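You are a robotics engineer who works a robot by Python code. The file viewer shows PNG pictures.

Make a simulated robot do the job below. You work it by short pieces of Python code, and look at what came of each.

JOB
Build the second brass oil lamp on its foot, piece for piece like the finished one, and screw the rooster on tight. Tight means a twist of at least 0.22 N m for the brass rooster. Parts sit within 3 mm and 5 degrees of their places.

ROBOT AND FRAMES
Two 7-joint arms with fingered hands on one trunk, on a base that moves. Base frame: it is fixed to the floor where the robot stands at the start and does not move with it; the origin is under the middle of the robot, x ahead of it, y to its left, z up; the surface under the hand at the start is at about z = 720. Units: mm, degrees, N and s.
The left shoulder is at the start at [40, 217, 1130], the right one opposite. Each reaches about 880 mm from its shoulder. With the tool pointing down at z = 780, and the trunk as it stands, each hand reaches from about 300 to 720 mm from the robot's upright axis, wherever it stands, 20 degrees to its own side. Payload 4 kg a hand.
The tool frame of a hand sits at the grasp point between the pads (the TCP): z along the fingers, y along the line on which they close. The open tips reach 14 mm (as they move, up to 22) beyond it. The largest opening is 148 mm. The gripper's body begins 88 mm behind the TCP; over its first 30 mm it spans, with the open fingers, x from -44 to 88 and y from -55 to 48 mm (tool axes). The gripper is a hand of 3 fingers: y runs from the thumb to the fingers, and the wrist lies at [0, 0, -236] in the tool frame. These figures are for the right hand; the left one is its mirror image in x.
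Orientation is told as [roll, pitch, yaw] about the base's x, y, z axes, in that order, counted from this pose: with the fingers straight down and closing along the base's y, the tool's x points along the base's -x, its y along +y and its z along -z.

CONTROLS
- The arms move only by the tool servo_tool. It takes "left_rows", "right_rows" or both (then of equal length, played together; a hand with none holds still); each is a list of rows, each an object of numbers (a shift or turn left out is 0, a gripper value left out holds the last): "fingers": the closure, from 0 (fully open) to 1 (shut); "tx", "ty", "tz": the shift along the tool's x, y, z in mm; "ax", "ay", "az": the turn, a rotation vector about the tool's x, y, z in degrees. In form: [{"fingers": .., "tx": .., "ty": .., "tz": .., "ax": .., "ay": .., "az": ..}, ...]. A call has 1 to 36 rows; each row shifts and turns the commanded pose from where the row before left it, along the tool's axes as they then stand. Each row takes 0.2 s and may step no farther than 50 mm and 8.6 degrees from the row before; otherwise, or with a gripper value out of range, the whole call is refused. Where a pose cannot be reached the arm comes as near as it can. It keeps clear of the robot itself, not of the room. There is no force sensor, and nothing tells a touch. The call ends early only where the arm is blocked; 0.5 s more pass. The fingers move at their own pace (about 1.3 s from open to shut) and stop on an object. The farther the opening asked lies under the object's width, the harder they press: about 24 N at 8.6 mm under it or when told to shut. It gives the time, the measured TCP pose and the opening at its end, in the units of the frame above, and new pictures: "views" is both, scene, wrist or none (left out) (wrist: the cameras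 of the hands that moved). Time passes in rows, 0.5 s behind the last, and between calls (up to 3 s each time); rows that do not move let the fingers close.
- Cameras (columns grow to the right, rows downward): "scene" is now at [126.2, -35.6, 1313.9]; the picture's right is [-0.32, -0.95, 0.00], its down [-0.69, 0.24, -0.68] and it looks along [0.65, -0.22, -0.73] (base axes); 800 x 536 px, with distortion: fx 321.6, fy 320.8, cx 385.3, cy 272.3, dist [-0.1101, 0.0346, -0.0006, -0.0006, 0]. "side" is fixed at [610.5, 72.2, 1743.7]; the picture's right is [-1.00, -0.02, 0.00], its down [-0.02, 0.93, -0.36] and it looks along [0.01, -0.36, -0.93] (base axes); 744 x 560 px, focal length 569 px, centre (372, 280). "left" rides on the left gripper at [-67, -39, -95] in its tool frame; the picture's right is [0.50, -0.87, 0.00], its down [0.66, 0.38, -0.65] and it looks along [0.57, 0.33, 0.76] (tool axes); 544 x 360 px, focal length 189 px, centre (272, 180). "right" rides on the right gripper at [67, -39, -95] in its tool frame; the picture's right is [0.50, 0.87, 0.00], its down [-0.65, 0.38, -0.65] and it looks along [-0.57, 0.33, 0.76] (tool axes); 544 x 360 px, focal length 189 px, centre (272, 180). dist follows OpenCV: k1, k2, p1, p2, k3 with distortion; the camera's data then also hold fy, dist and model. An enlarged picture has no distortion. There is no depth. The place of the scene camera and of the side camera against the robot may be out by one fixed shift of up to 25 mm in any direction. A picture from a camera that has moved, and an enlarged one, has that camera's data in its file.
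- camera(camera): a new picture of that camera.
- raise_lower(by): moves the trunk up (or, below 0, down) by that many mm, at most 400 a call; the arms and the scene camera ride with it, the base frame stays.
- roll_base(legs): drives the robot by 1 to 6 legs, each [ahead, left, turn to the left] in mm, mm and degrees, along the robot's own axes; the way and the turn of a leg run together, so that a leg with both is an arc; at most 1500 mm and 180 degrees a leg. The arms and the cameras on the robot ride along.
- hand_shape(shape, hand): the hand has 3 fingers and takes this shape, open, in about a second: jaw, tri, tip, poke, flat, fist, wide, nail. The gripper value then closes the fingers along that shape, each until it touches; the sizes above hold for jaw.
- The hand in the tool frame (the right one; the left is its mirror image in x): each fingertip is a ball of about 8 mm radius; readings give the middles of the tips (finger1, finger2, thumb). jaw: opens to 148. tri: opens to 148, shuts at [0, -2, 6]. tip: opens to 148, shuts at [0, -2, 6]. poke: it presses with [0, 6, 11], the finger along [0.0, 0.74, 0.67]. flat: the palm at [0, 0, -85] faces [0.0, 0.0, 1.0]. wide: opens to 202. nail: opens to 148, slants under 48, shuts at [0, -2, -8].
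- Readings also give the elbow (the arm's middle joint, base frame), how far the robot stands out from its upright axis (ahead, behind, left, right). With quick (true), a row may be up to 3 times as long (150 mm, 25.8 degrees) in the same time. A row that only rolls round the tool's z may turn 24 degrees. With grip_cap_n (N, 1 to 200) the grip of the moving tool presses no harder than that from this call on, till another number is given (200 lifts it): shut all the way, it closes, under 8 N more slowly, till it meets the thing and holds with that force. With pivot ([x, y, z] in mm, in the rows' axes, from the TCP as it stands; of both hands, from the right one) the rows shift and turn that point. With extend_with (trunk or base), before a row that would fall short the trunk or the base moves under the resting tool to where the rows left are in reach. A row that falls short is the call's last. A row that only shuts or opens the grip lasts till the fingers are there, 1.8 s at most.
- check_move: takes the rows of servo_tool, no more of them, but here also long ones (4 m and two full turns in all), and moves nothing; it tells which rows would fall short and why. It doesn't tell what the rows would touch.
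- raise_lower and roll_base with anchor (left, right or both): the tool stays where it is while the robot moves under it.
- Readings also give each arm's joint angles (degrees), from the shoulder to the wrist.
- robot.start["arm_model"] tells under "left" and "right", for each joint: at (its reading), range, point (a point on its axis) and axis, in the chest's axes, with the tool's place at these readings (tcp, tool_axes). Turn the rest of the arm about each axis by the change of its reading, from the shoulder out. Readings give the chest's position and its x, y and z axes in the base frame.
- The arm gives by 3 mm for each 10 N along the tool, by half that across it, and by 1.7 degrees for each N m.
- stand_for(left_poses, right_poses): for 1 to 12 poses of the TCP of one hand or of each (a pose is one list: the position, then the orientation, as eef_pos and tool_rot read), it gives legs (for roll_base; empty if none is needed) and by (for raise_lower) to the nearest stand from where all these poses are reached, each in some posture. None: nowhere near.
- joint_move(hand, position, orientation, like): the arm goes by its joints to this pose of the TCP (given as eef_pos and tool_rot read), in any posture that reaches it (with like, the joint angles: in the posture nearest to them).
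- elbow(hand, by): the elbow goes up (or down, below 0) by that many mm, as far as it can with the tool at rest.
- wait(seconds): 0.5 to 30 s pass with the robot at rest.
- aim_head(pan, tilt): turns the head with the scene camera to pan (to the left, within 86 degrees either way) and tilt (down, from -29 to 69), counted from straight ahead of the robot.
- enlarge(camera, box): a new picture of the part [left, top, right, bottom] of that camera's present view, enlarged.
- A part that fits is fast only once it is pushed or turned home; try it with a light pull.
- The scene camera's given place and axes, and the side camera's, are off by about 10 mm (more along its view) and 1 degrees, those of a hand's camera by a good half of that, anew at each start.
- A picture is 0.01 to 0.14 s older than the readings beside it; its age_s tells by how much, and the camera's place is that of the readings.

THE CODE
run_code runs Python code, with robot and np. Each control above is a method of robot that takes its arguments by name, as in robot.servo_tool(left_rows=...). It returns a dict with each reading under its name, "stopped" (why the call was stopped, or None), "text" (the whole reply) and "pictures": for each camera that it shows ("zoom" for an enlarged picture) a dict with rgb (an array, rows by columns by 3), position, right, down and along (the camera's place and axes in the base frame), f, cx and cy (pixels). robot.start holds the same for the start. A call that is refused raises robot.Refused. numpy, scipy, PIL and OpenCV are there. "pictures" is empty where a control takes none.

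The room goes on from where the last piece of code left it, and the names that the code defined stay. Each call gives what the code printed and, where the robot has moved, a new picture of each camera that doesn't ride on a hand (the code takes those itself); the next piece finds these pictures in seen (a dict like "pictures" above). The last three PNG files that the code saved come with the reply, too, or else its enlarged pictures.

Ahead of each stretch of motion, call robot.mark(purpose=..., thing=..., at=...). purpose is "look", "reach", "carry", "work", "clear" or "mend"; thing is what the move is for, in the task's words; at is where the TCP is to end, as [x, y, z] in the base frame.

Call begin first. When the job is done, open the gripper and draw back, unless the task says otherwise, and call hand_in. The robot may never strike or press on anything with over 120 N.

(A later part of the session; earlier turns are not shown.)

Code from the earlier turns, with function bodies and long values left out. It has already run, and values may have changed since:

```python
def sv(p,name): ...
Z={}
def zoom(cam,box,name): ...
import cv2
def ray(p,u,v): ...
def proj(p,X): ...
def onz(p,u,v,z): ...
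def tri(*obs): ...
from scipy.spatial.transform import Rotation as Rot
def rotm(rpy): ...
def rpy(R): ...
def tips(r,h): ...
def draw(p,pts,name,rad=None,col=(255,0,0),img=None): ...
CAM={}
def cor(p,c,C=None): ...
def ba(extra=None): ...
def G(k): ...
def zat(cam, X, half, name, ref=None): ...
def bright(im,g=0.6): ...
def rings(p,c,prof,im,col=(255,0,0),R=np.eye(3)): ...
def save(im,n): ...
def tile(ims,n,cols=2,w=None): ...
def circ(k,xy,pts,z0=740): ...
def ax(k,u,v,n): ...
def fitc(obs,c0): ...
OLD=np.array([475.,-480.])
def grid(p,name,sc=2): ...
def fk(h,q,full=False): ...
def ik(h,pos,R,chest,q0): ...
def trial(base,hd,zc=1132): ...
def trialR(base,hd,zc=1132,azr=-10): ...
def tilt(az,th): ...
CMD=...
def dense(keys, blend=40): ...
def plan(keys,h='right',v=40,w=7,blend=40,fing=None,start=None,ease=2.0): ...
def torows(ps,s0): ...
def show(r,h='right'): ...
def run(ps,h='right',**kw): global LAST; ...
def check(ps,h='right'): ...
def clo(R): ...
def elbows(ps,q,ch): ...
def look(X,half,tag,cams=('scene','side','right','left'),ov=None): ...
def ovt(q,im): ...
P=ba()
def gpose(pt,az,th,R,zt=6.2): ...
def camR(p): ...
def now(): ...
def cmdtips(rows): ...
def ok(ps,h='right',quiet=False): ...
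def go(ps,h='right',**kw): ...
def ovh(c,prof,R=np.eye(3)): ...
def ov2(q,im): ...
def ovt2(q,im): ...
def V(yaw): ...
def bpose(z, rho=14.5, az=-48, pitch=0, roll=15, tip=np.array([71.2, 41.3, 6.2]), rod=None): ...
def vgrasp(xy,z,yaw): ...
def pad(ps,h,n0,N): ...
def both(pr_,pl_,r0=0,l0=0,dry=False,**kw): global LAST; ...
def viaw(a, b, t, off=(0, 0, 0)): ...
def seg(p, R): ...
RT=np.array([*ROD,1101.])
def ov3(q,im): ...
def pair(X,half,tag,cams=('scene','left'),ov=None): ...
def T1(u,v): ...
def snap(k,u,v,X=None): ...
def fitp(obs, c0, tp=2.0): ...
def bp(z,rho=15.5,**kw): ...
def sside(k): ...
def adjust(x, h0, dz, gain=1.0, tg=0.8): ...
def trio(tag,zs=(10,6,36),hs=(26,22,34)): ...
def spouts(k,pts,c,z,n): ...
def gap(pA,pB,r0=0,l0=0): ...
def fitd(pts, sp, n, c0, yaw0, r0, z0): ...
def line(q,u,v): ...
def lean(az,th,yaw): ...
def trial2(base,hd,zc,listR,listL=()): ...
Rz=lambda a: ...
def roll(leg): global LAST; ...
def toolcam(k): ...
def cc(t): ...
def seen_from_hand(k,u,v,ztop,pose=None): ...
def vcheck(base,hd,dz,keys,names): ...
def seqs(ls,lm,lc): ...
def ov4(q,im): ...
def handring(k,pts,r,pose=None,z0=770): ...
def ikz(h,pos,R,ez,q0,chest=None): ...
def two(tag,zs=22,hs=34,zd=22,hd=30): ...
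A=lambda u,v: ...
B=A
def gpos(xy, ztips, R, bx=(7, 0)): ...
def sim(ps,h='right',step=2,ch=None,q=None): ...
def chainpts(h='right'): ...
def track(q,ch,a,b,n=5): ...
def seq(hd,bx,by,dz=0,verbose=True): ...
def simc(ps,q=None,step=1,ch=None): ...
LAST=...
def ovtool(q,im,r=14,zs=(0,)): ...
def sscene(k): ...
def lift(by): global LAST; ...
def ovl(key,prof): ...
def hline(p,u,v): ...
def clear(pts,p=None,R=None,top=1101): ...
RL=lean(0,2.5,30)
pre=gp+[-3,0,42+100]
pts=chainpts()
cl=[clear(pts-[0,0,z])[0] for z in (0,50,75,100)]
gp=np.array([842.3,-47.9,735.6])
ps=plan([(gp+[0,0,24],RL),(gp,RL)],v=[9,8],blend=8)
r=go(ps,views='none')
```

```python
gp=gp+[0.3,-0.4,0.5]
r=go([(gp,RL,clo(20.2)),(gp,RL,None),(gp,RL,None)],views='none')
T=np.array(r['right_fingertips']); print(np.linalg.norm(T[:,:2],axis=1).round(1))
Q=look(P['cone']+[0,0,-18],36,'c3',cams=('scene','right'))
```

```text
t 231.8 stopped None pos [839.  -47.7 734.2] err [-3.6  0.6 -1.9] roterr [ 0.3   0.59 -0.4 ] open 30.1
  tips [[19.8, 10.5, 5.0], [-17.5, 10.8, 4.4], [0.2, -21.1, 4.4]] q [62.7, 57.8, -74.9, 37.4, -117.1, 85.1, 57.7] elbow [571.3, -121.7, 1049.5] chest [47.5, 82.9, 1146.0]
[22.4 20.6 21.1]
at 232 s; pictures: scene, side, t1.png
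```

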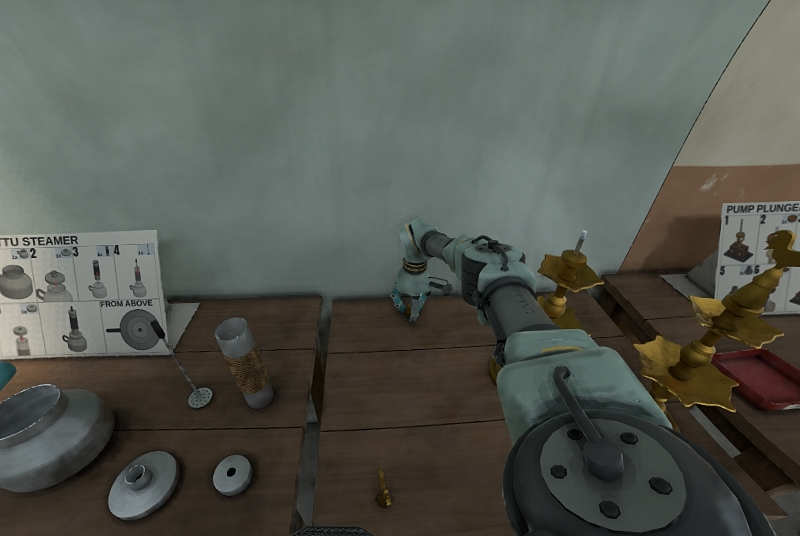

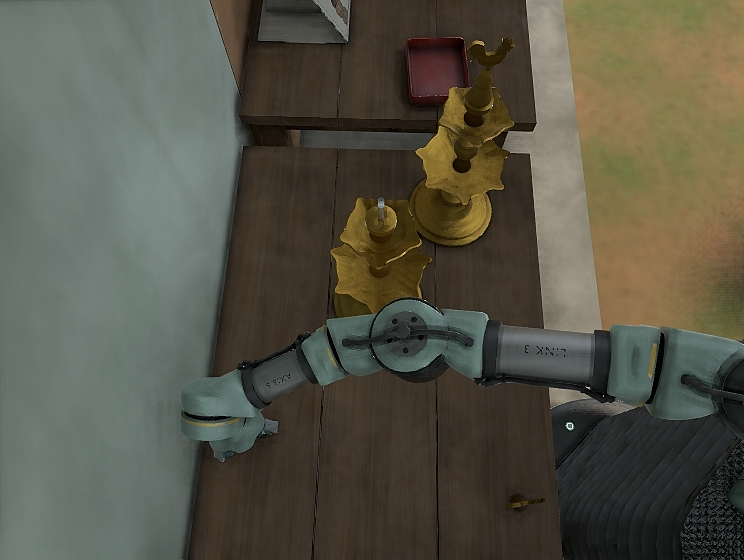

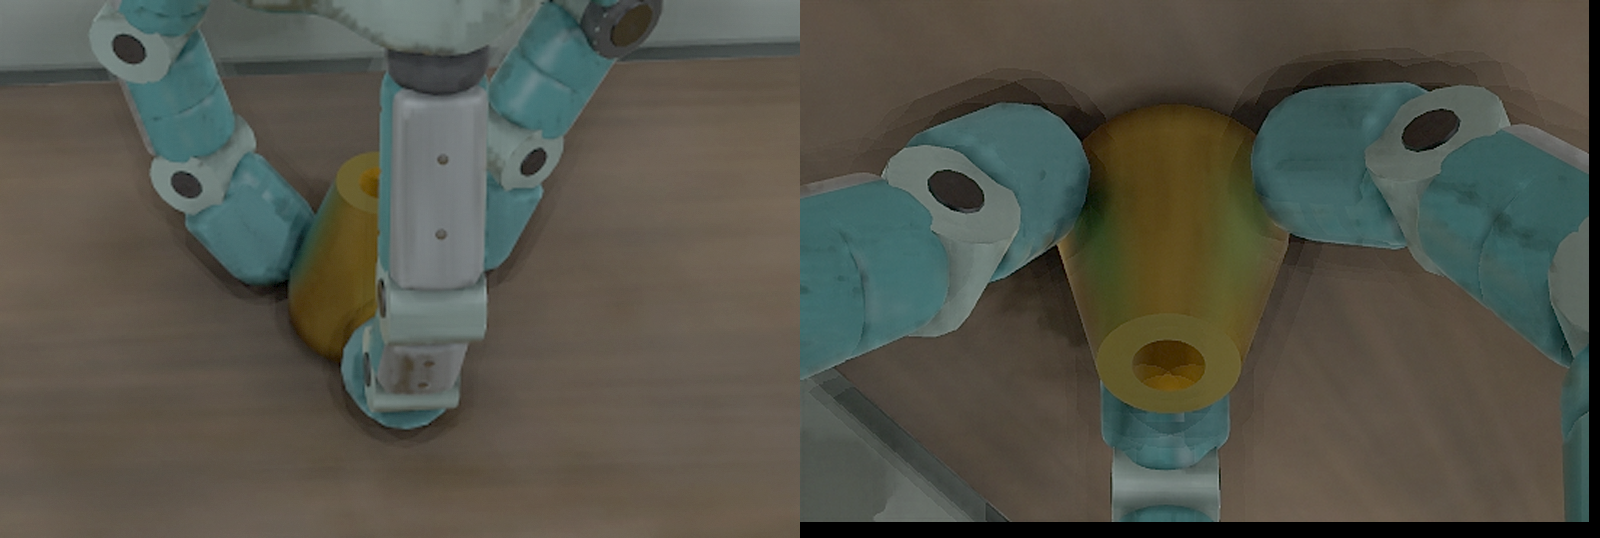

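```python
robot.mark(purpose='carry',thing='brass cone',at=[616,-284,1133])
r=go(plan([(gp+[-3,0,20],RL)],v=8),views='none'); T=np.array(r['right_fingertips']); print(np.linalg.norm(T[:,:2],axis=1).round(1))
def handzoom(name,box=(190,60,354,169)):
    r=robot.enlarge(camera='right',box=list(box)); Z[name]=r['pictures']['zoom']; CAM[name]='right'; return Z[name]
def hpos(key,u,v,z):   # tool-frame point of a pixel at tool depth z
    o,d=ray(toolcam(key),u,v); return o+d*(z-o[2])/d[2]
Q=look(P['cone']+[-3,0,2],36,'c4',cams=('scene','right'))
print(hpos('c3_right',*T1(1168.5,365),-18).round(1))
```

```text
t 233.2 stopped None pos [836.2 -47.5 753.6] err [-3.4  0.8 -2.5] roterr [ 0.3   0.59 -0.3 ] open 29.8
  tips [[19.8, 12.1, 5.4], [-17.4, 11.1, 5.6], [0.2, -19.5, 5.2]] q [64.2, 60.6, -75.6, 43.1, -118.5, 87.0, 60.2] elbow [570.6, -136.5, 1061.4] chest [48.7, 82.1, 1144.5]
[23.2 20.6 19.5]
[  0.5   0.3 -18. ]
at 233 s; pictures: scene, side, t1.png
```

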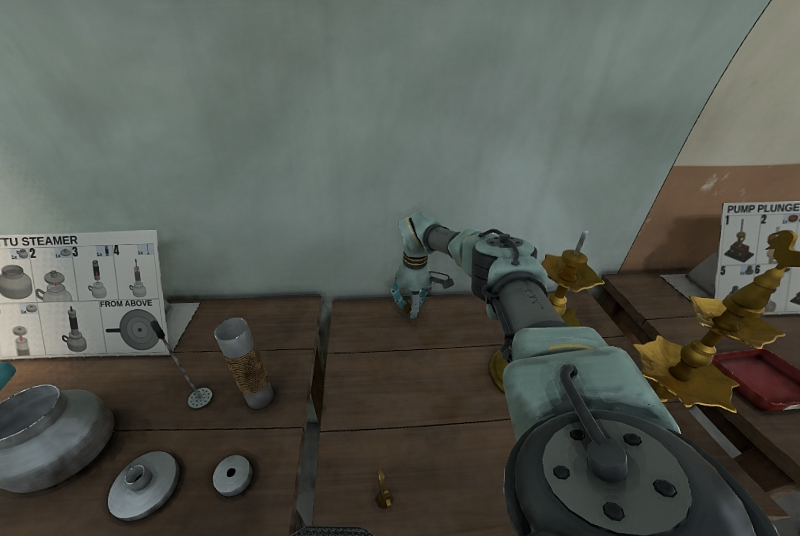

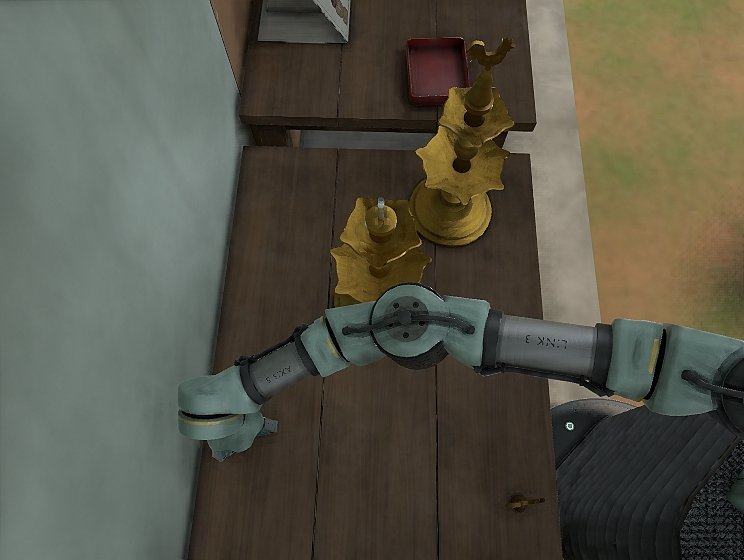

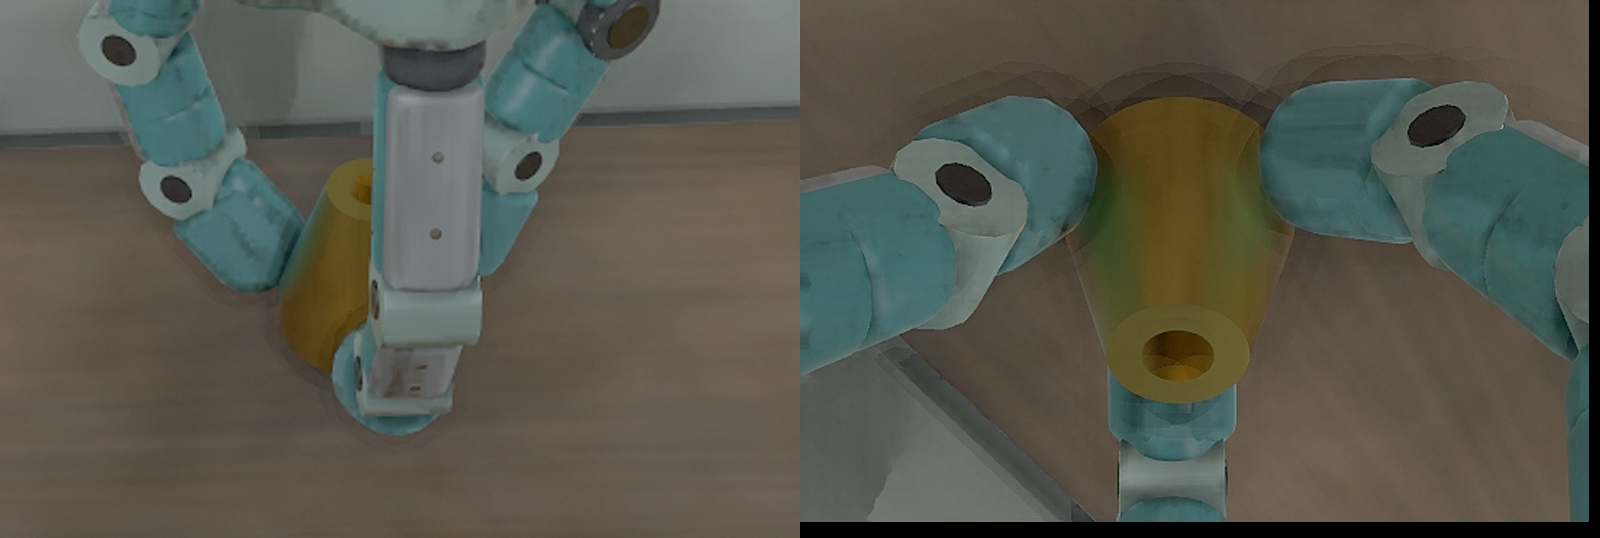

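```python
r=lift(100)
c0=np.array([48,82,0.]); tgt=np.array([RT[0]+2,RT[1]+1.5,1146.]); w=Rz(19.5)@(tgt-c0)+c0; Rw=lean(0,2,30)
p,R=CMD['right']
ps=plan([(p+[-20,0,110],R),(w,Rw)],v=[28,34],blend=50); simc(ps,step=2)
r=go(ps,views='none'); T=np.array(r['right_fingertips']); print(np.linalg.norm(T[:,:2],axis=1).round(1))
def roll2(leg):
    global LAST
    e={h:(np.array(LAST[h+'_eef_pos'])-CMD[h][0]) for h in CMD}; h0=LAST['robot x, y, heading'][2]
    r=robot.roll_base(legs=[leg]); LAST=r; D=Rz(r['robot x, y, heading'][2]-h0); print(r['stopped'],r['robot x, y, heading'])
    for h in CMD: CMD[h]=[np.array(r[h+'_eef_pos'])-D@e[h],D@CMD[h][1]]
    show(r); return r
if r and not r['stopped'] and r['right_opening']>25:
    r=roll2([0,0,-19.5]); two('c5',26,42,30,38)
```

```text
trunk 100.0 98.0 None
t 235.1 stopped None pos [836.5 -46.9 852.9] err [-3.1  1.4 -3.2] roterr [ 0.3   0.59 -0.3 ] open 29.9
  tips [[19.8, 12.1, 5.4], [-17.4, 11.1, 5.6], [0.2, -19.5, 5.2]] q [64.1, 60.8, -75.1, 43.6, -119.0, 87.5, 60.3] elbow [571.1, -138.0, 1156.5] chest [49.7, 82.2, 1242.5]
rod [ 88  80  81  86  96 107 113 113] 
old 133 err 0 q [ 104.   83.  -80.   92. -151.  150.   51.] elb [ 525. -259. 1264.]
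t 238.2 stopped None pos [ 703.6  -74.  1142. ] err [-1.3 -1.2 -4. ] roterr [ 0.42  0.28 -0.4 ] open 30.1
  tips [[19.8, 12.1, 5.4], [-18.2, 12.1, 5.3], [0.2, -19.5, 5.2]] q [102.7, 84.1, -78.1, 93.3, -149.1, 148.6, 53.0] elbow [520.8, -261.0, 1263.0] chest [48.1, 82.4, 1242.4]
[23.2 21.9 19.5]
None [42.7, 79.6, 24.8]
t 239.8 stopped None pos [ 616.  -282.  1142.5] err [-1.7 -0.7 -4. ] roterr [ 0.49  0.12 -0.2 ] open 30.1
  tips [[19.8, 12.1, 5.4], [-18.2, 12.1, 5.3], [0.2, -19.5, 5.2]] q [102.7, 84.0, -78.1, 93.2, -149.1, 148.7, 52.9] elbow [380.8, -400.9, 1262.2] chest [48.5, 81.9, 1242.4]
at 240 s; pictures: scene, side, a.png, b.png
```

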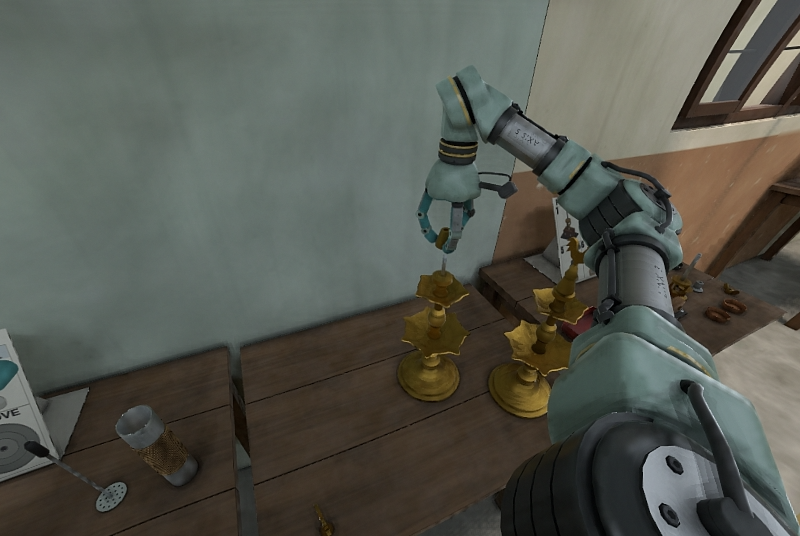

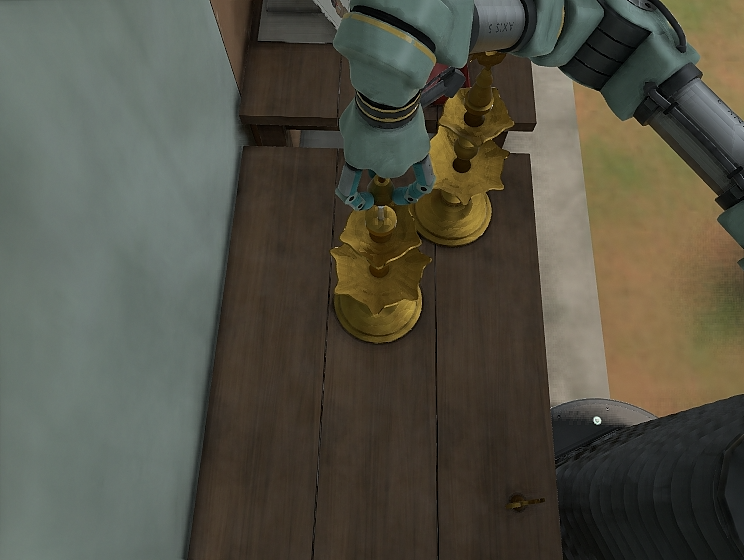

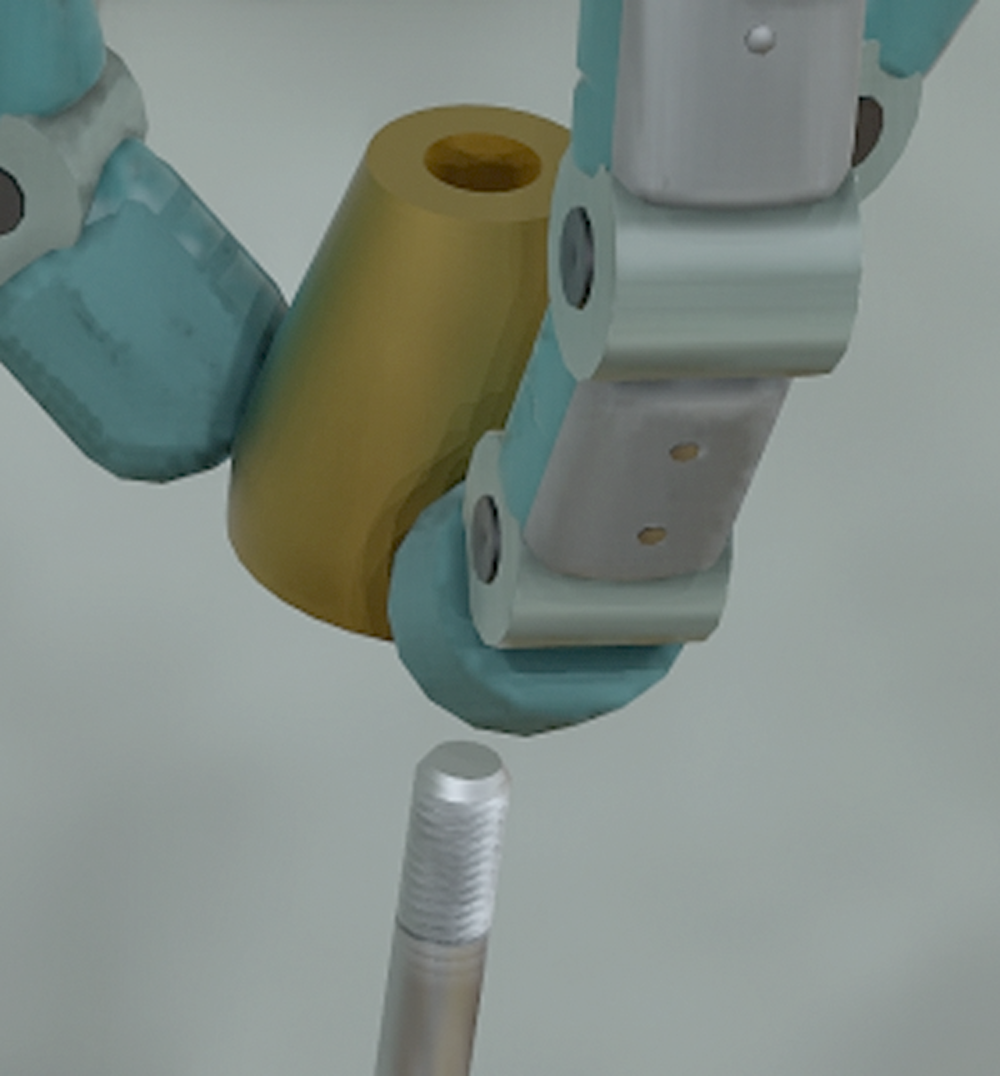

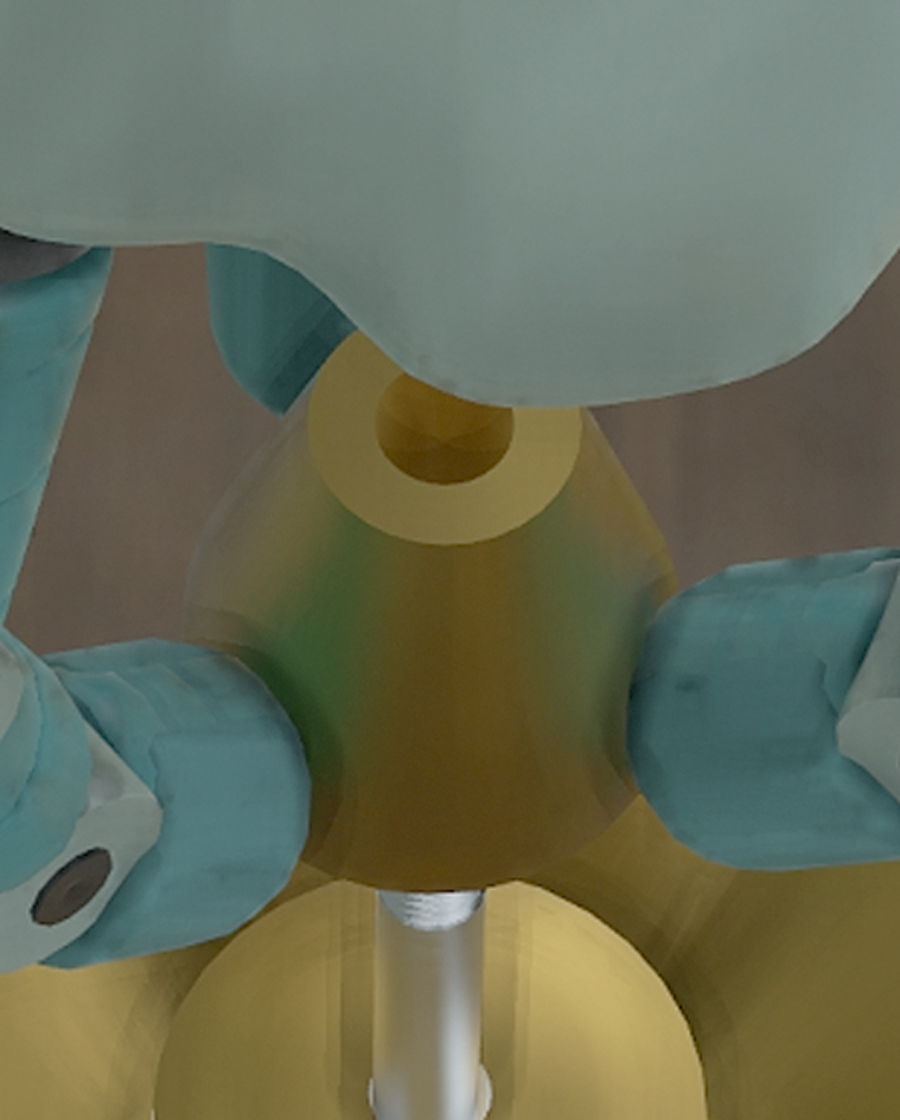

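```python
qs=snap('c5_scene',*A(465,760)); qd=sside('c5_side'); SS=qs['position']-G('c5_scene')['position']; print(SS.round(1))
obs=[(qs,*A(483,162),34,0)]+[(qs,*A(*p),34,9) for p in [(367,155),(470,105),(500,221)]]+[(qs,*A(*p),0,17) for p in [(227,525),(290,604),(385,637)]]
obs+=[(qd,*B(445,421),34,0)]+[(qd,*B(*p),34,9) for p in [(308,420),(582,420),(445,545)]]+[(qd,*B(*p),0,17) for p in [(430,891),(320,867),(580,845)]]
x=fitp(obs,RT+[0,0,25],tp=4)
Rm=Rot.from_rotvec(np.radians([x[3],x[4],0])).as_matrix()
ims=[rings(q,RT,[(0,3),(-16.5,4),(-46.5,4.5),(-50,21)],rings(q,x[:3],[(34,4.5),(34,9),(8,17),(0,17),(0,5.5)],bright(q['rgb']),R=Rm),col=(0,0,255)) for q in (qs,qd)]
tile(ims,'t1.png')
```

```text
[-1.8  1.5 -3.6]
bottom - rod tip [ 1.04  4.23 22.76] tilt [-2.2  -1.39] sd [0.26 0.15 0.11 0.28 0.45] res [ 2.9 -1.4  0.9 -2.1 -0.3  1.7  0.7 -1.1 -0.7  2.5 -0.7  0.2 -1.2 -1.
 -1.5 -0.4 -0.5 -0.3]
at 240 s; pictures: t1.png
```

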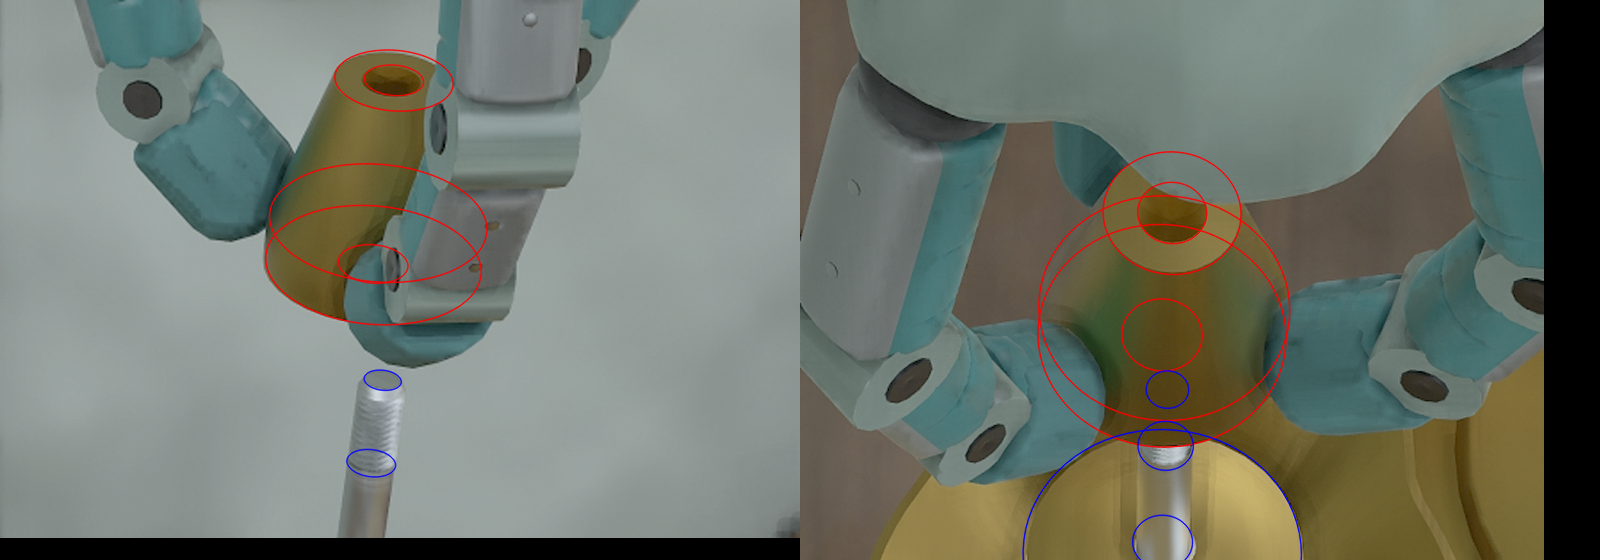

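```python
p1,R1=adjust(x,18,-18.5,gain=1.0,tg=0.85)
r=go(plan([(p1+[0,0,5],R1),(p1,R1)],v=[7,4],w=2,blend=3),views='none')
two('c6',12,38,14,38)
```

```text
t 241.9 stopped None pos [ 616.  -287.2 1123.1] err [-1.  -1.1 -4.9] roterr [ 0.3   0.27 -0.26] open 30.1
  tips [[19.8, 12.1, 5.4], [-18.2, 12.1, 5.3], [0.2, -19.5, 5.2]] q [98.7, 85.4, -77.3, 92.2, -143.1, 142.3, 56.1] elbow [373.0, -404.6, 1254.4] chest [48.8, 80.7, 1243.3]
at 242 s; pictures: scene, side, a.png, b.png
```

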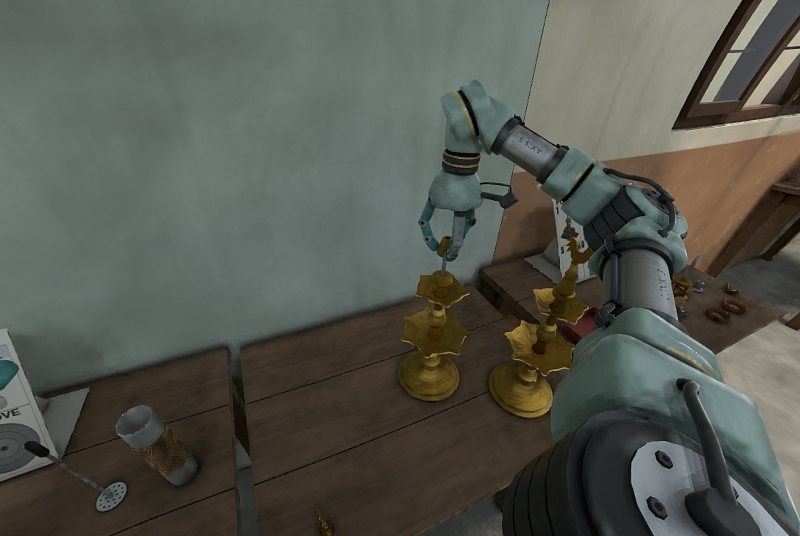

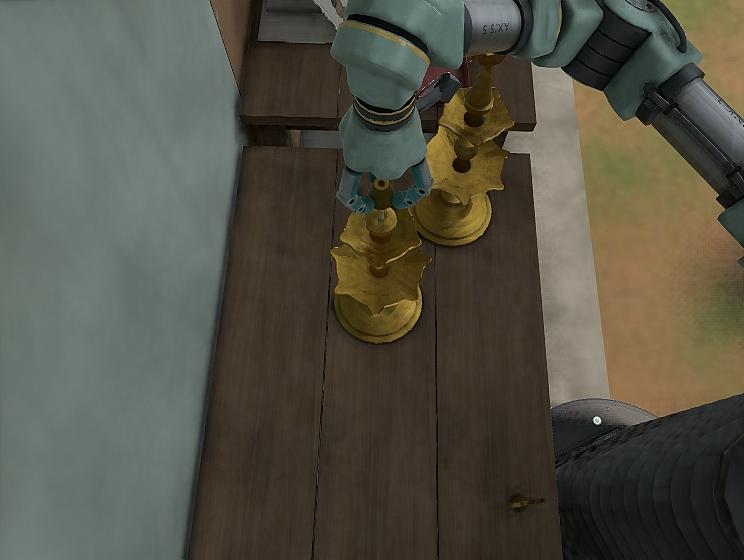

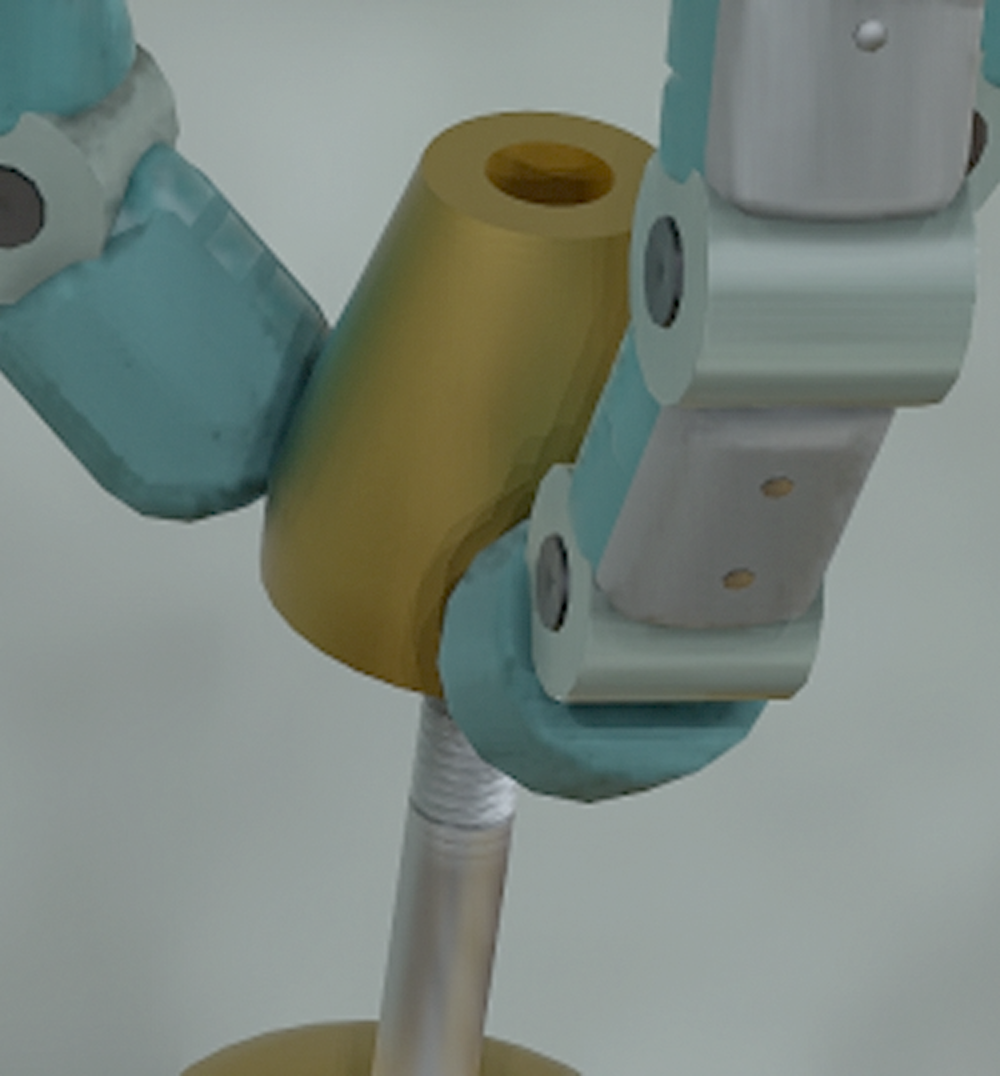

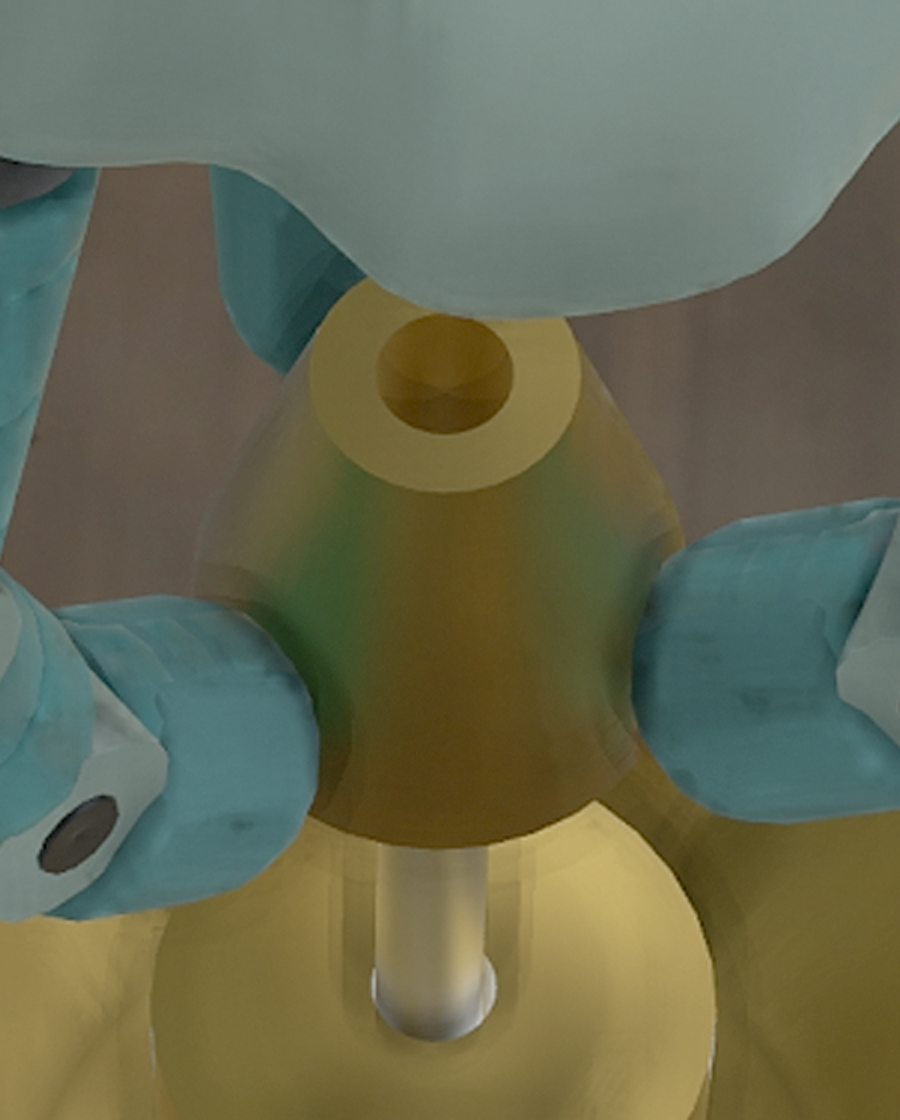

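```python
TE3=np.array([*RT[:2],RT[2]-16.5])
qs=snap('c6_scene',*A(462,806),TE3); qd=sside('c6_side'); print((qs['position']-G('c6_scene')['position']).round(1))
obs=[(qs,*A(549,174),34,0)]+[(qs,*A(*p),34,8.8) for p in [(421,165),(535,112),(570,239)]]+[(qs,*A(*p),0,16.8) for p in [(261,570),(330,652),(435,694)]]
obs+=[(qd,*B(445,373),34,0)]+[(qd,*B(*p),34,8.8) for p in [(310,373),(582,373),(445,493)]]+[(qd,*B(*p),0,16.8) for p in [(440,849),(320,820),(590,802)]]
x=fitp(obs,RT+[0,0,4],tp=4)
if np.linalg.norm(x[:2]-RT[:2])<1.5 and x[2]-RT[2]>1.5:
    zs=CMD['right'][0][2]-(x[2]-1054.5); p2,R2=adjust(x,18,-1.5,gain=0.7,tg=0.5); print(zs)
    robot.mark(purpose='carry',thing='brass cone',at=[float(p2[0].round(0)),float(p2[1].round(0)),float(round(zs))])
    r=go(plan([(p2,R2),(p2-[0,0,10],R2),(p2-[0,0,26],R2)],v=[2.5,3,6],w=2,blend=2),views='none')
    Q=look(RT+[0,0,-20],50,'c7',cams=('scene','side'))
```

```text
[-1.8  1.7 -3.6]
bottom - rod tip [ 0.28 -0.47  3.43] tilt [-0.14 -0.14] sd [0.26 0.16 0.12 0.29 0.46] res [ 2.  -1.2  1.7 -1.3  0.6  1.  -0.7 -0.9 -0.2  2.6  0.3  1.3 -0.7 -0.1
 -0.9  0.1 -0.  -0. ]
1078.0585324360613
t 244.1 stopped None pos [ 614.7 -287.  1095.5] err [-2.1 -1.2 -5. ] roterr [ 0.15  0.09 -0.26] open 30.1
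  tips [[19.8, 12.1, 5.4], [-18.2, 12.1, 5.3], [0.2, -19.5, 5.2]] q [94.1, 86.7, -77.3, 94.0, -137.0, 133.5, 62.7] elbow [369.2, -406.9, 1251.2] chest [48.9, 80.5, 1243.3]
at 244 s; pictures: scene, side, t1.png
```

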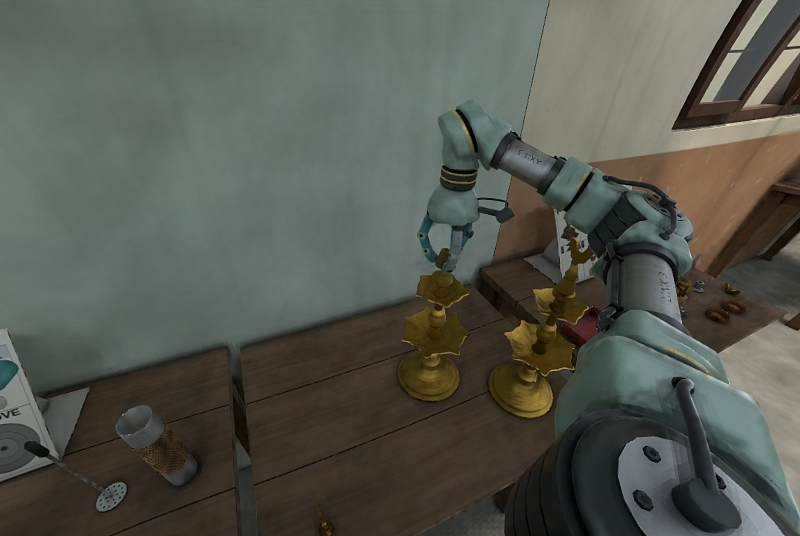

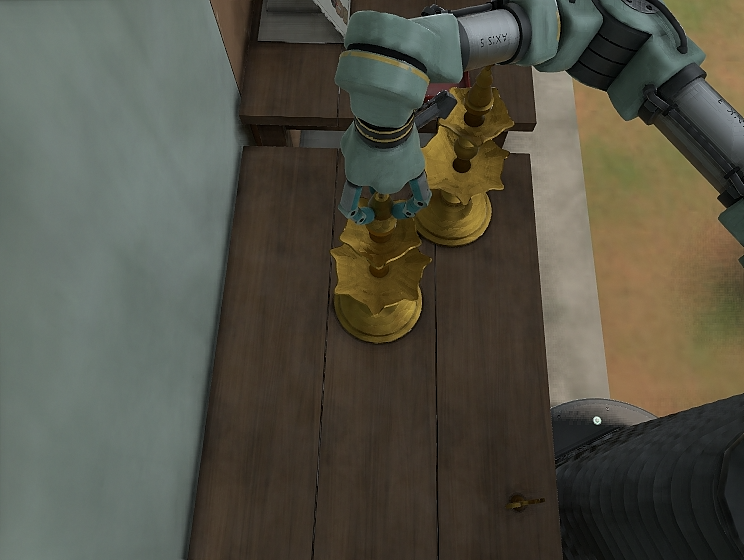

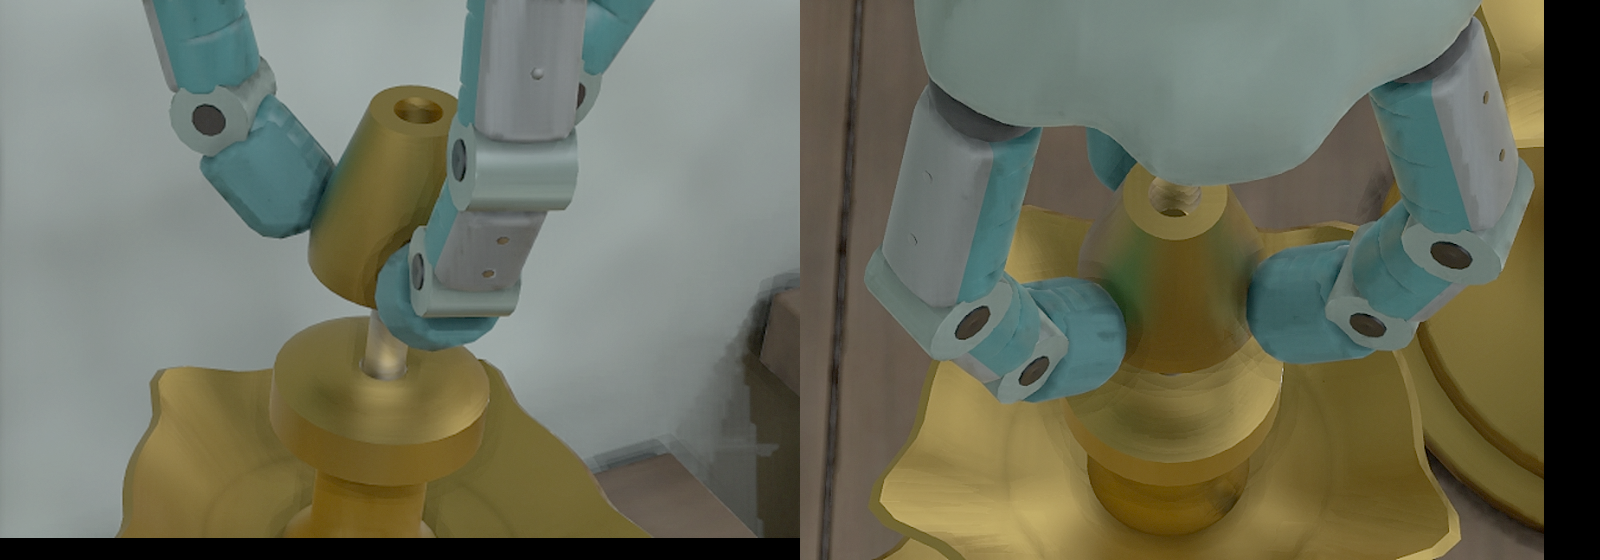

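```python
p,R=CMD['right']; pe=np.array([p[0]+0.6,p[1]+0.2,zs-0.7])
r=go(plan([(pe+[0,0,5],R),(pe,R)],v=[7,3],blend=1),views='none')
if r and not r['stopped']:
    robot.mark(purpose='clear',thing='brass cone',at=[float(pe[0].round()),float(pe[1].round()),1145.])
    r=go([(pe,R,clo(29))]+plan([(pe+[0,0,68],R)],start=(pe,R),v=18),views='none')
a=zat('scene',np.array([*RT[:2],1070]),48,'c8_scene')
b=zat('side',np.array([385,90,755]),52,'r0_side')
c=zat('scene',np.array([385,90,755]),52,'r0_scene')
d=zat('side',np.array([*OLD[:2],1135]),60,'o0_side')
tile([bright(x_['rgb']) for x_ in (a,b,c,d)],'t1.png')
```

```text
t 245.8 stopped None pos [ 615.5 -287.6 1071.6] err [-1.9 -2.  -5.8] roterr [ 0.21  0.3  -0.36] open 29.5
  tips [[19.4, 13.0, 5.3], [-18.2, 12.1, 5.3], [0.2, -19.5, 5.2]] q [90.6, 87.6, -78.1, 95.0, -132.6, 126.3, 67.3] elbow [366.5, -412.9, 1245.4] chest [49.0, 80.5, 1243.3]
t 248.3 stopped None pos [ 615.2 -287.1 1142.4] err [-2.2 -1.5 -3. ] roterr [ 0.35  0.12 -0.36] open 42.8
  tips [[24.1, 15.0, 4.9], [-24.3, 15.0, 6.1], [0.0, -29.0, 6.1]] q [100.7, 84.2, -75.9, 90.9, -148.8, 149.5, 50.4] elbow [380.4, -402.9, 1261.6] chest [48.7, 80.8, 1243.3]
at 248 s; pictures: scene, side, t1.png
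```

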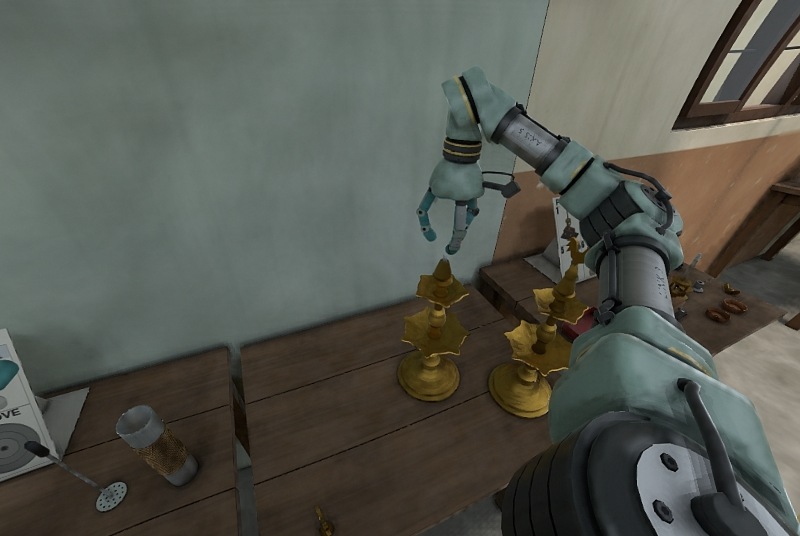

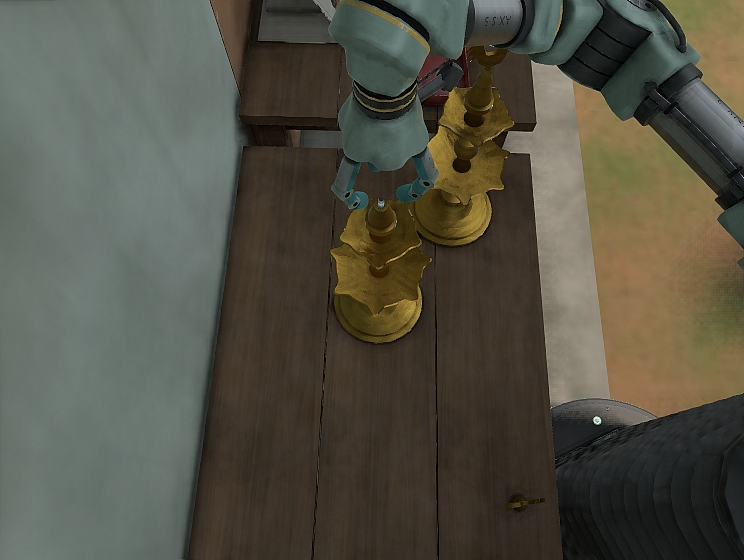

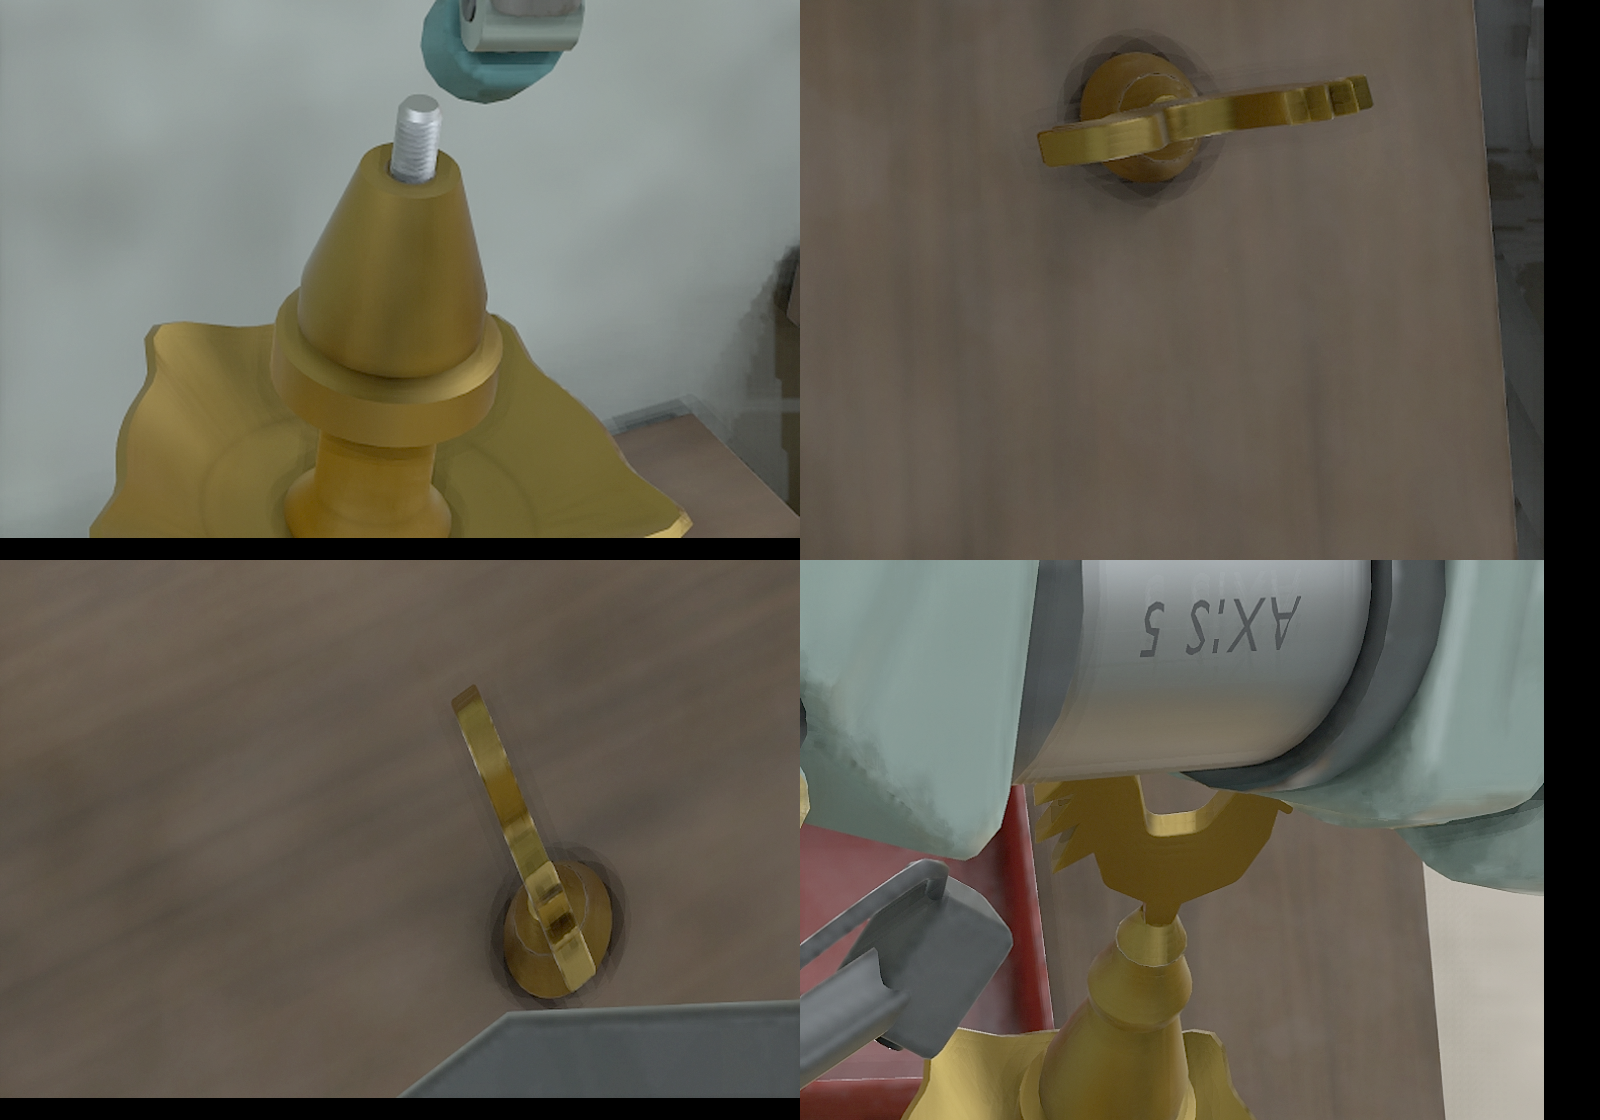

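```python
out=[]
for k in Z:
    try: q=G(k)
    except Exception: continue
    for nm,X in (('old',np.array([*OLD[:2],1145])),('new',np.array([385,90,765.]))):
        d=(X-q['position'])@q['along']
        if d<=0: continue
        uv=proj(q,X)[0]; Hh,Ww=q['rgb'].shape[:2]
        if 0<uv[0]<Ww and 0<uv[1]<Hh: out.append((nm,k,CAM[k],uv.round(0),round(q['f']/d,2),q['position'].round(0)))
for o in out: print(o)
```

```text
('new', 'd3', 'side', array([391., 444.]), np.float64(4.26), array([ 620.,   61., 1720.]))
('old', 's4', 'scene', array([460.,  99.]), np.float64(2.28), array([ 141.,  -48., 1311.]))
('old', 'd6', 'side', array([404., 105.]), np.float64(3.96), array([ 620.,   61., 1720.]))
('new', 'r1', 'right', array([519., 312.]), np.float64(1.39), array([ 308., -291., 1133.]))
('new', 'l1', 'left', array([ 96., 319.]), np.float64(0.94), array([ 636.,   66., 1100.]))
('new', 'r4', 'right', array([440., 153.]), np.float64(0.59), array([ 308., -291., 1133.]))
('new', 'l4', 'left', array([335., 151.]), np.float64(0.65), array([ 636.,   66., 1100.]))
('new', 'p_roo', 'scene', array([399., 237.]), np.float64(4.02), array([ 141.,  -48., 1311.]))
('old', 'o3', 'scene', array([505.,  26.]), np.float64(4.0), array([ 141.,  -48., 1311.]))
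('old', 'o4', 'side', array([439.,   9.]), np.float64(4.78), array([ 620.,   61., 1720.]))
('old', 'h2', 'scene', array([745.,  38.]), np.float64(2.48), array([ 141.,  -48., 1311.]))
('new', 'a_right', 'right', array([ 88., 249.]), np.float64(1.5), array([ 408., -194.,  874.]))
('new', 'raw2', 'right', array([189., 181.]), np.float64(0.68), array([ 408., -194.,  874.]))
('new', 'r6', 'right', array([ 52., 182.]), np.float64(1.74), array([ 408., -194.,  874.]))
('old', 'b5_left', 'left', array([476., 315.]), np.float64(1.73), array([ 657.,  -90., 1088.]))
('old', 'c7_left', 'left', array([462., 304.]), np.float64(1.58), array([ 656.,  -92., 1059.]))
('old', 'e1', 'left', array([540., 150.]), np.float64(3.12), array([ 656.,  -92., 1059.]))
('old', 'e4', 'left', array([291., 178.]), np.float64(3.6), array([ 656.,  -92., 1059.]))
('new', 'nb', 'scene', array([522., 302.]), np.float64(0.98), array([ 141.,  -48., 1311.]))
('old', 'f5_left', 'left', array([347., 307.]), np.float64(1.39), array([ 661.,  -88., 1031.]))
('new', 'g1', 'side', array([378., 287.]), np.float64(4.69), array([ 620.,   61., 1720.]))
('new', 'g2', 'scene', array([393., 239.]), np.float64(4.04), array([ 141.,  -48., 1311.]))
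('old', 'h5_left', 'left', array([171., 358.]), np.float64(3.08), array([ 689.,  -99., 1045.]))
('old', 'h6_left', 'left', array([370., 278.]), np.float64(1.73), array([ 689.,  -99., 1045.]))
('old', 'arm', 'side', array([389.,  89.]), np.float64(1.38), array([ 620.,   61., 1720.]))
('old', 'arm2', 'scene', array([511., 371.]), np.float64(1.25), array([ 191.,   28., 1336.]))
('new', 'r0_side', 'side', array([385., 282.]), np.float64(5.44), array([ 620.,   61., 1720.]))
('new', 'r0_scene', 'scene', array([394., 373.]), np.float64(4.79), array([ 191.,   28., 1446.]))
('old', 'o0_side', 'side', array([381., 246.]), np.float64(4.72), array([ 620.,   61., 1720.]))
at 248 s; pictures: none, as the robot has not moved
```

```python
def up(im,f): return cv2.resize(bright(im),None,fx=f,fy=f,interpolation=cv2.INTER_CUBIC)
tile([bright(Z['d6']['rgb']),up(Z['e4']['rgb'],1.45),bright(Z['s4']['rgb']),up(Z['r6']['rgb'],1.45)],'t1.png')
```

```text
at 248 s; pictures: t1.png
```

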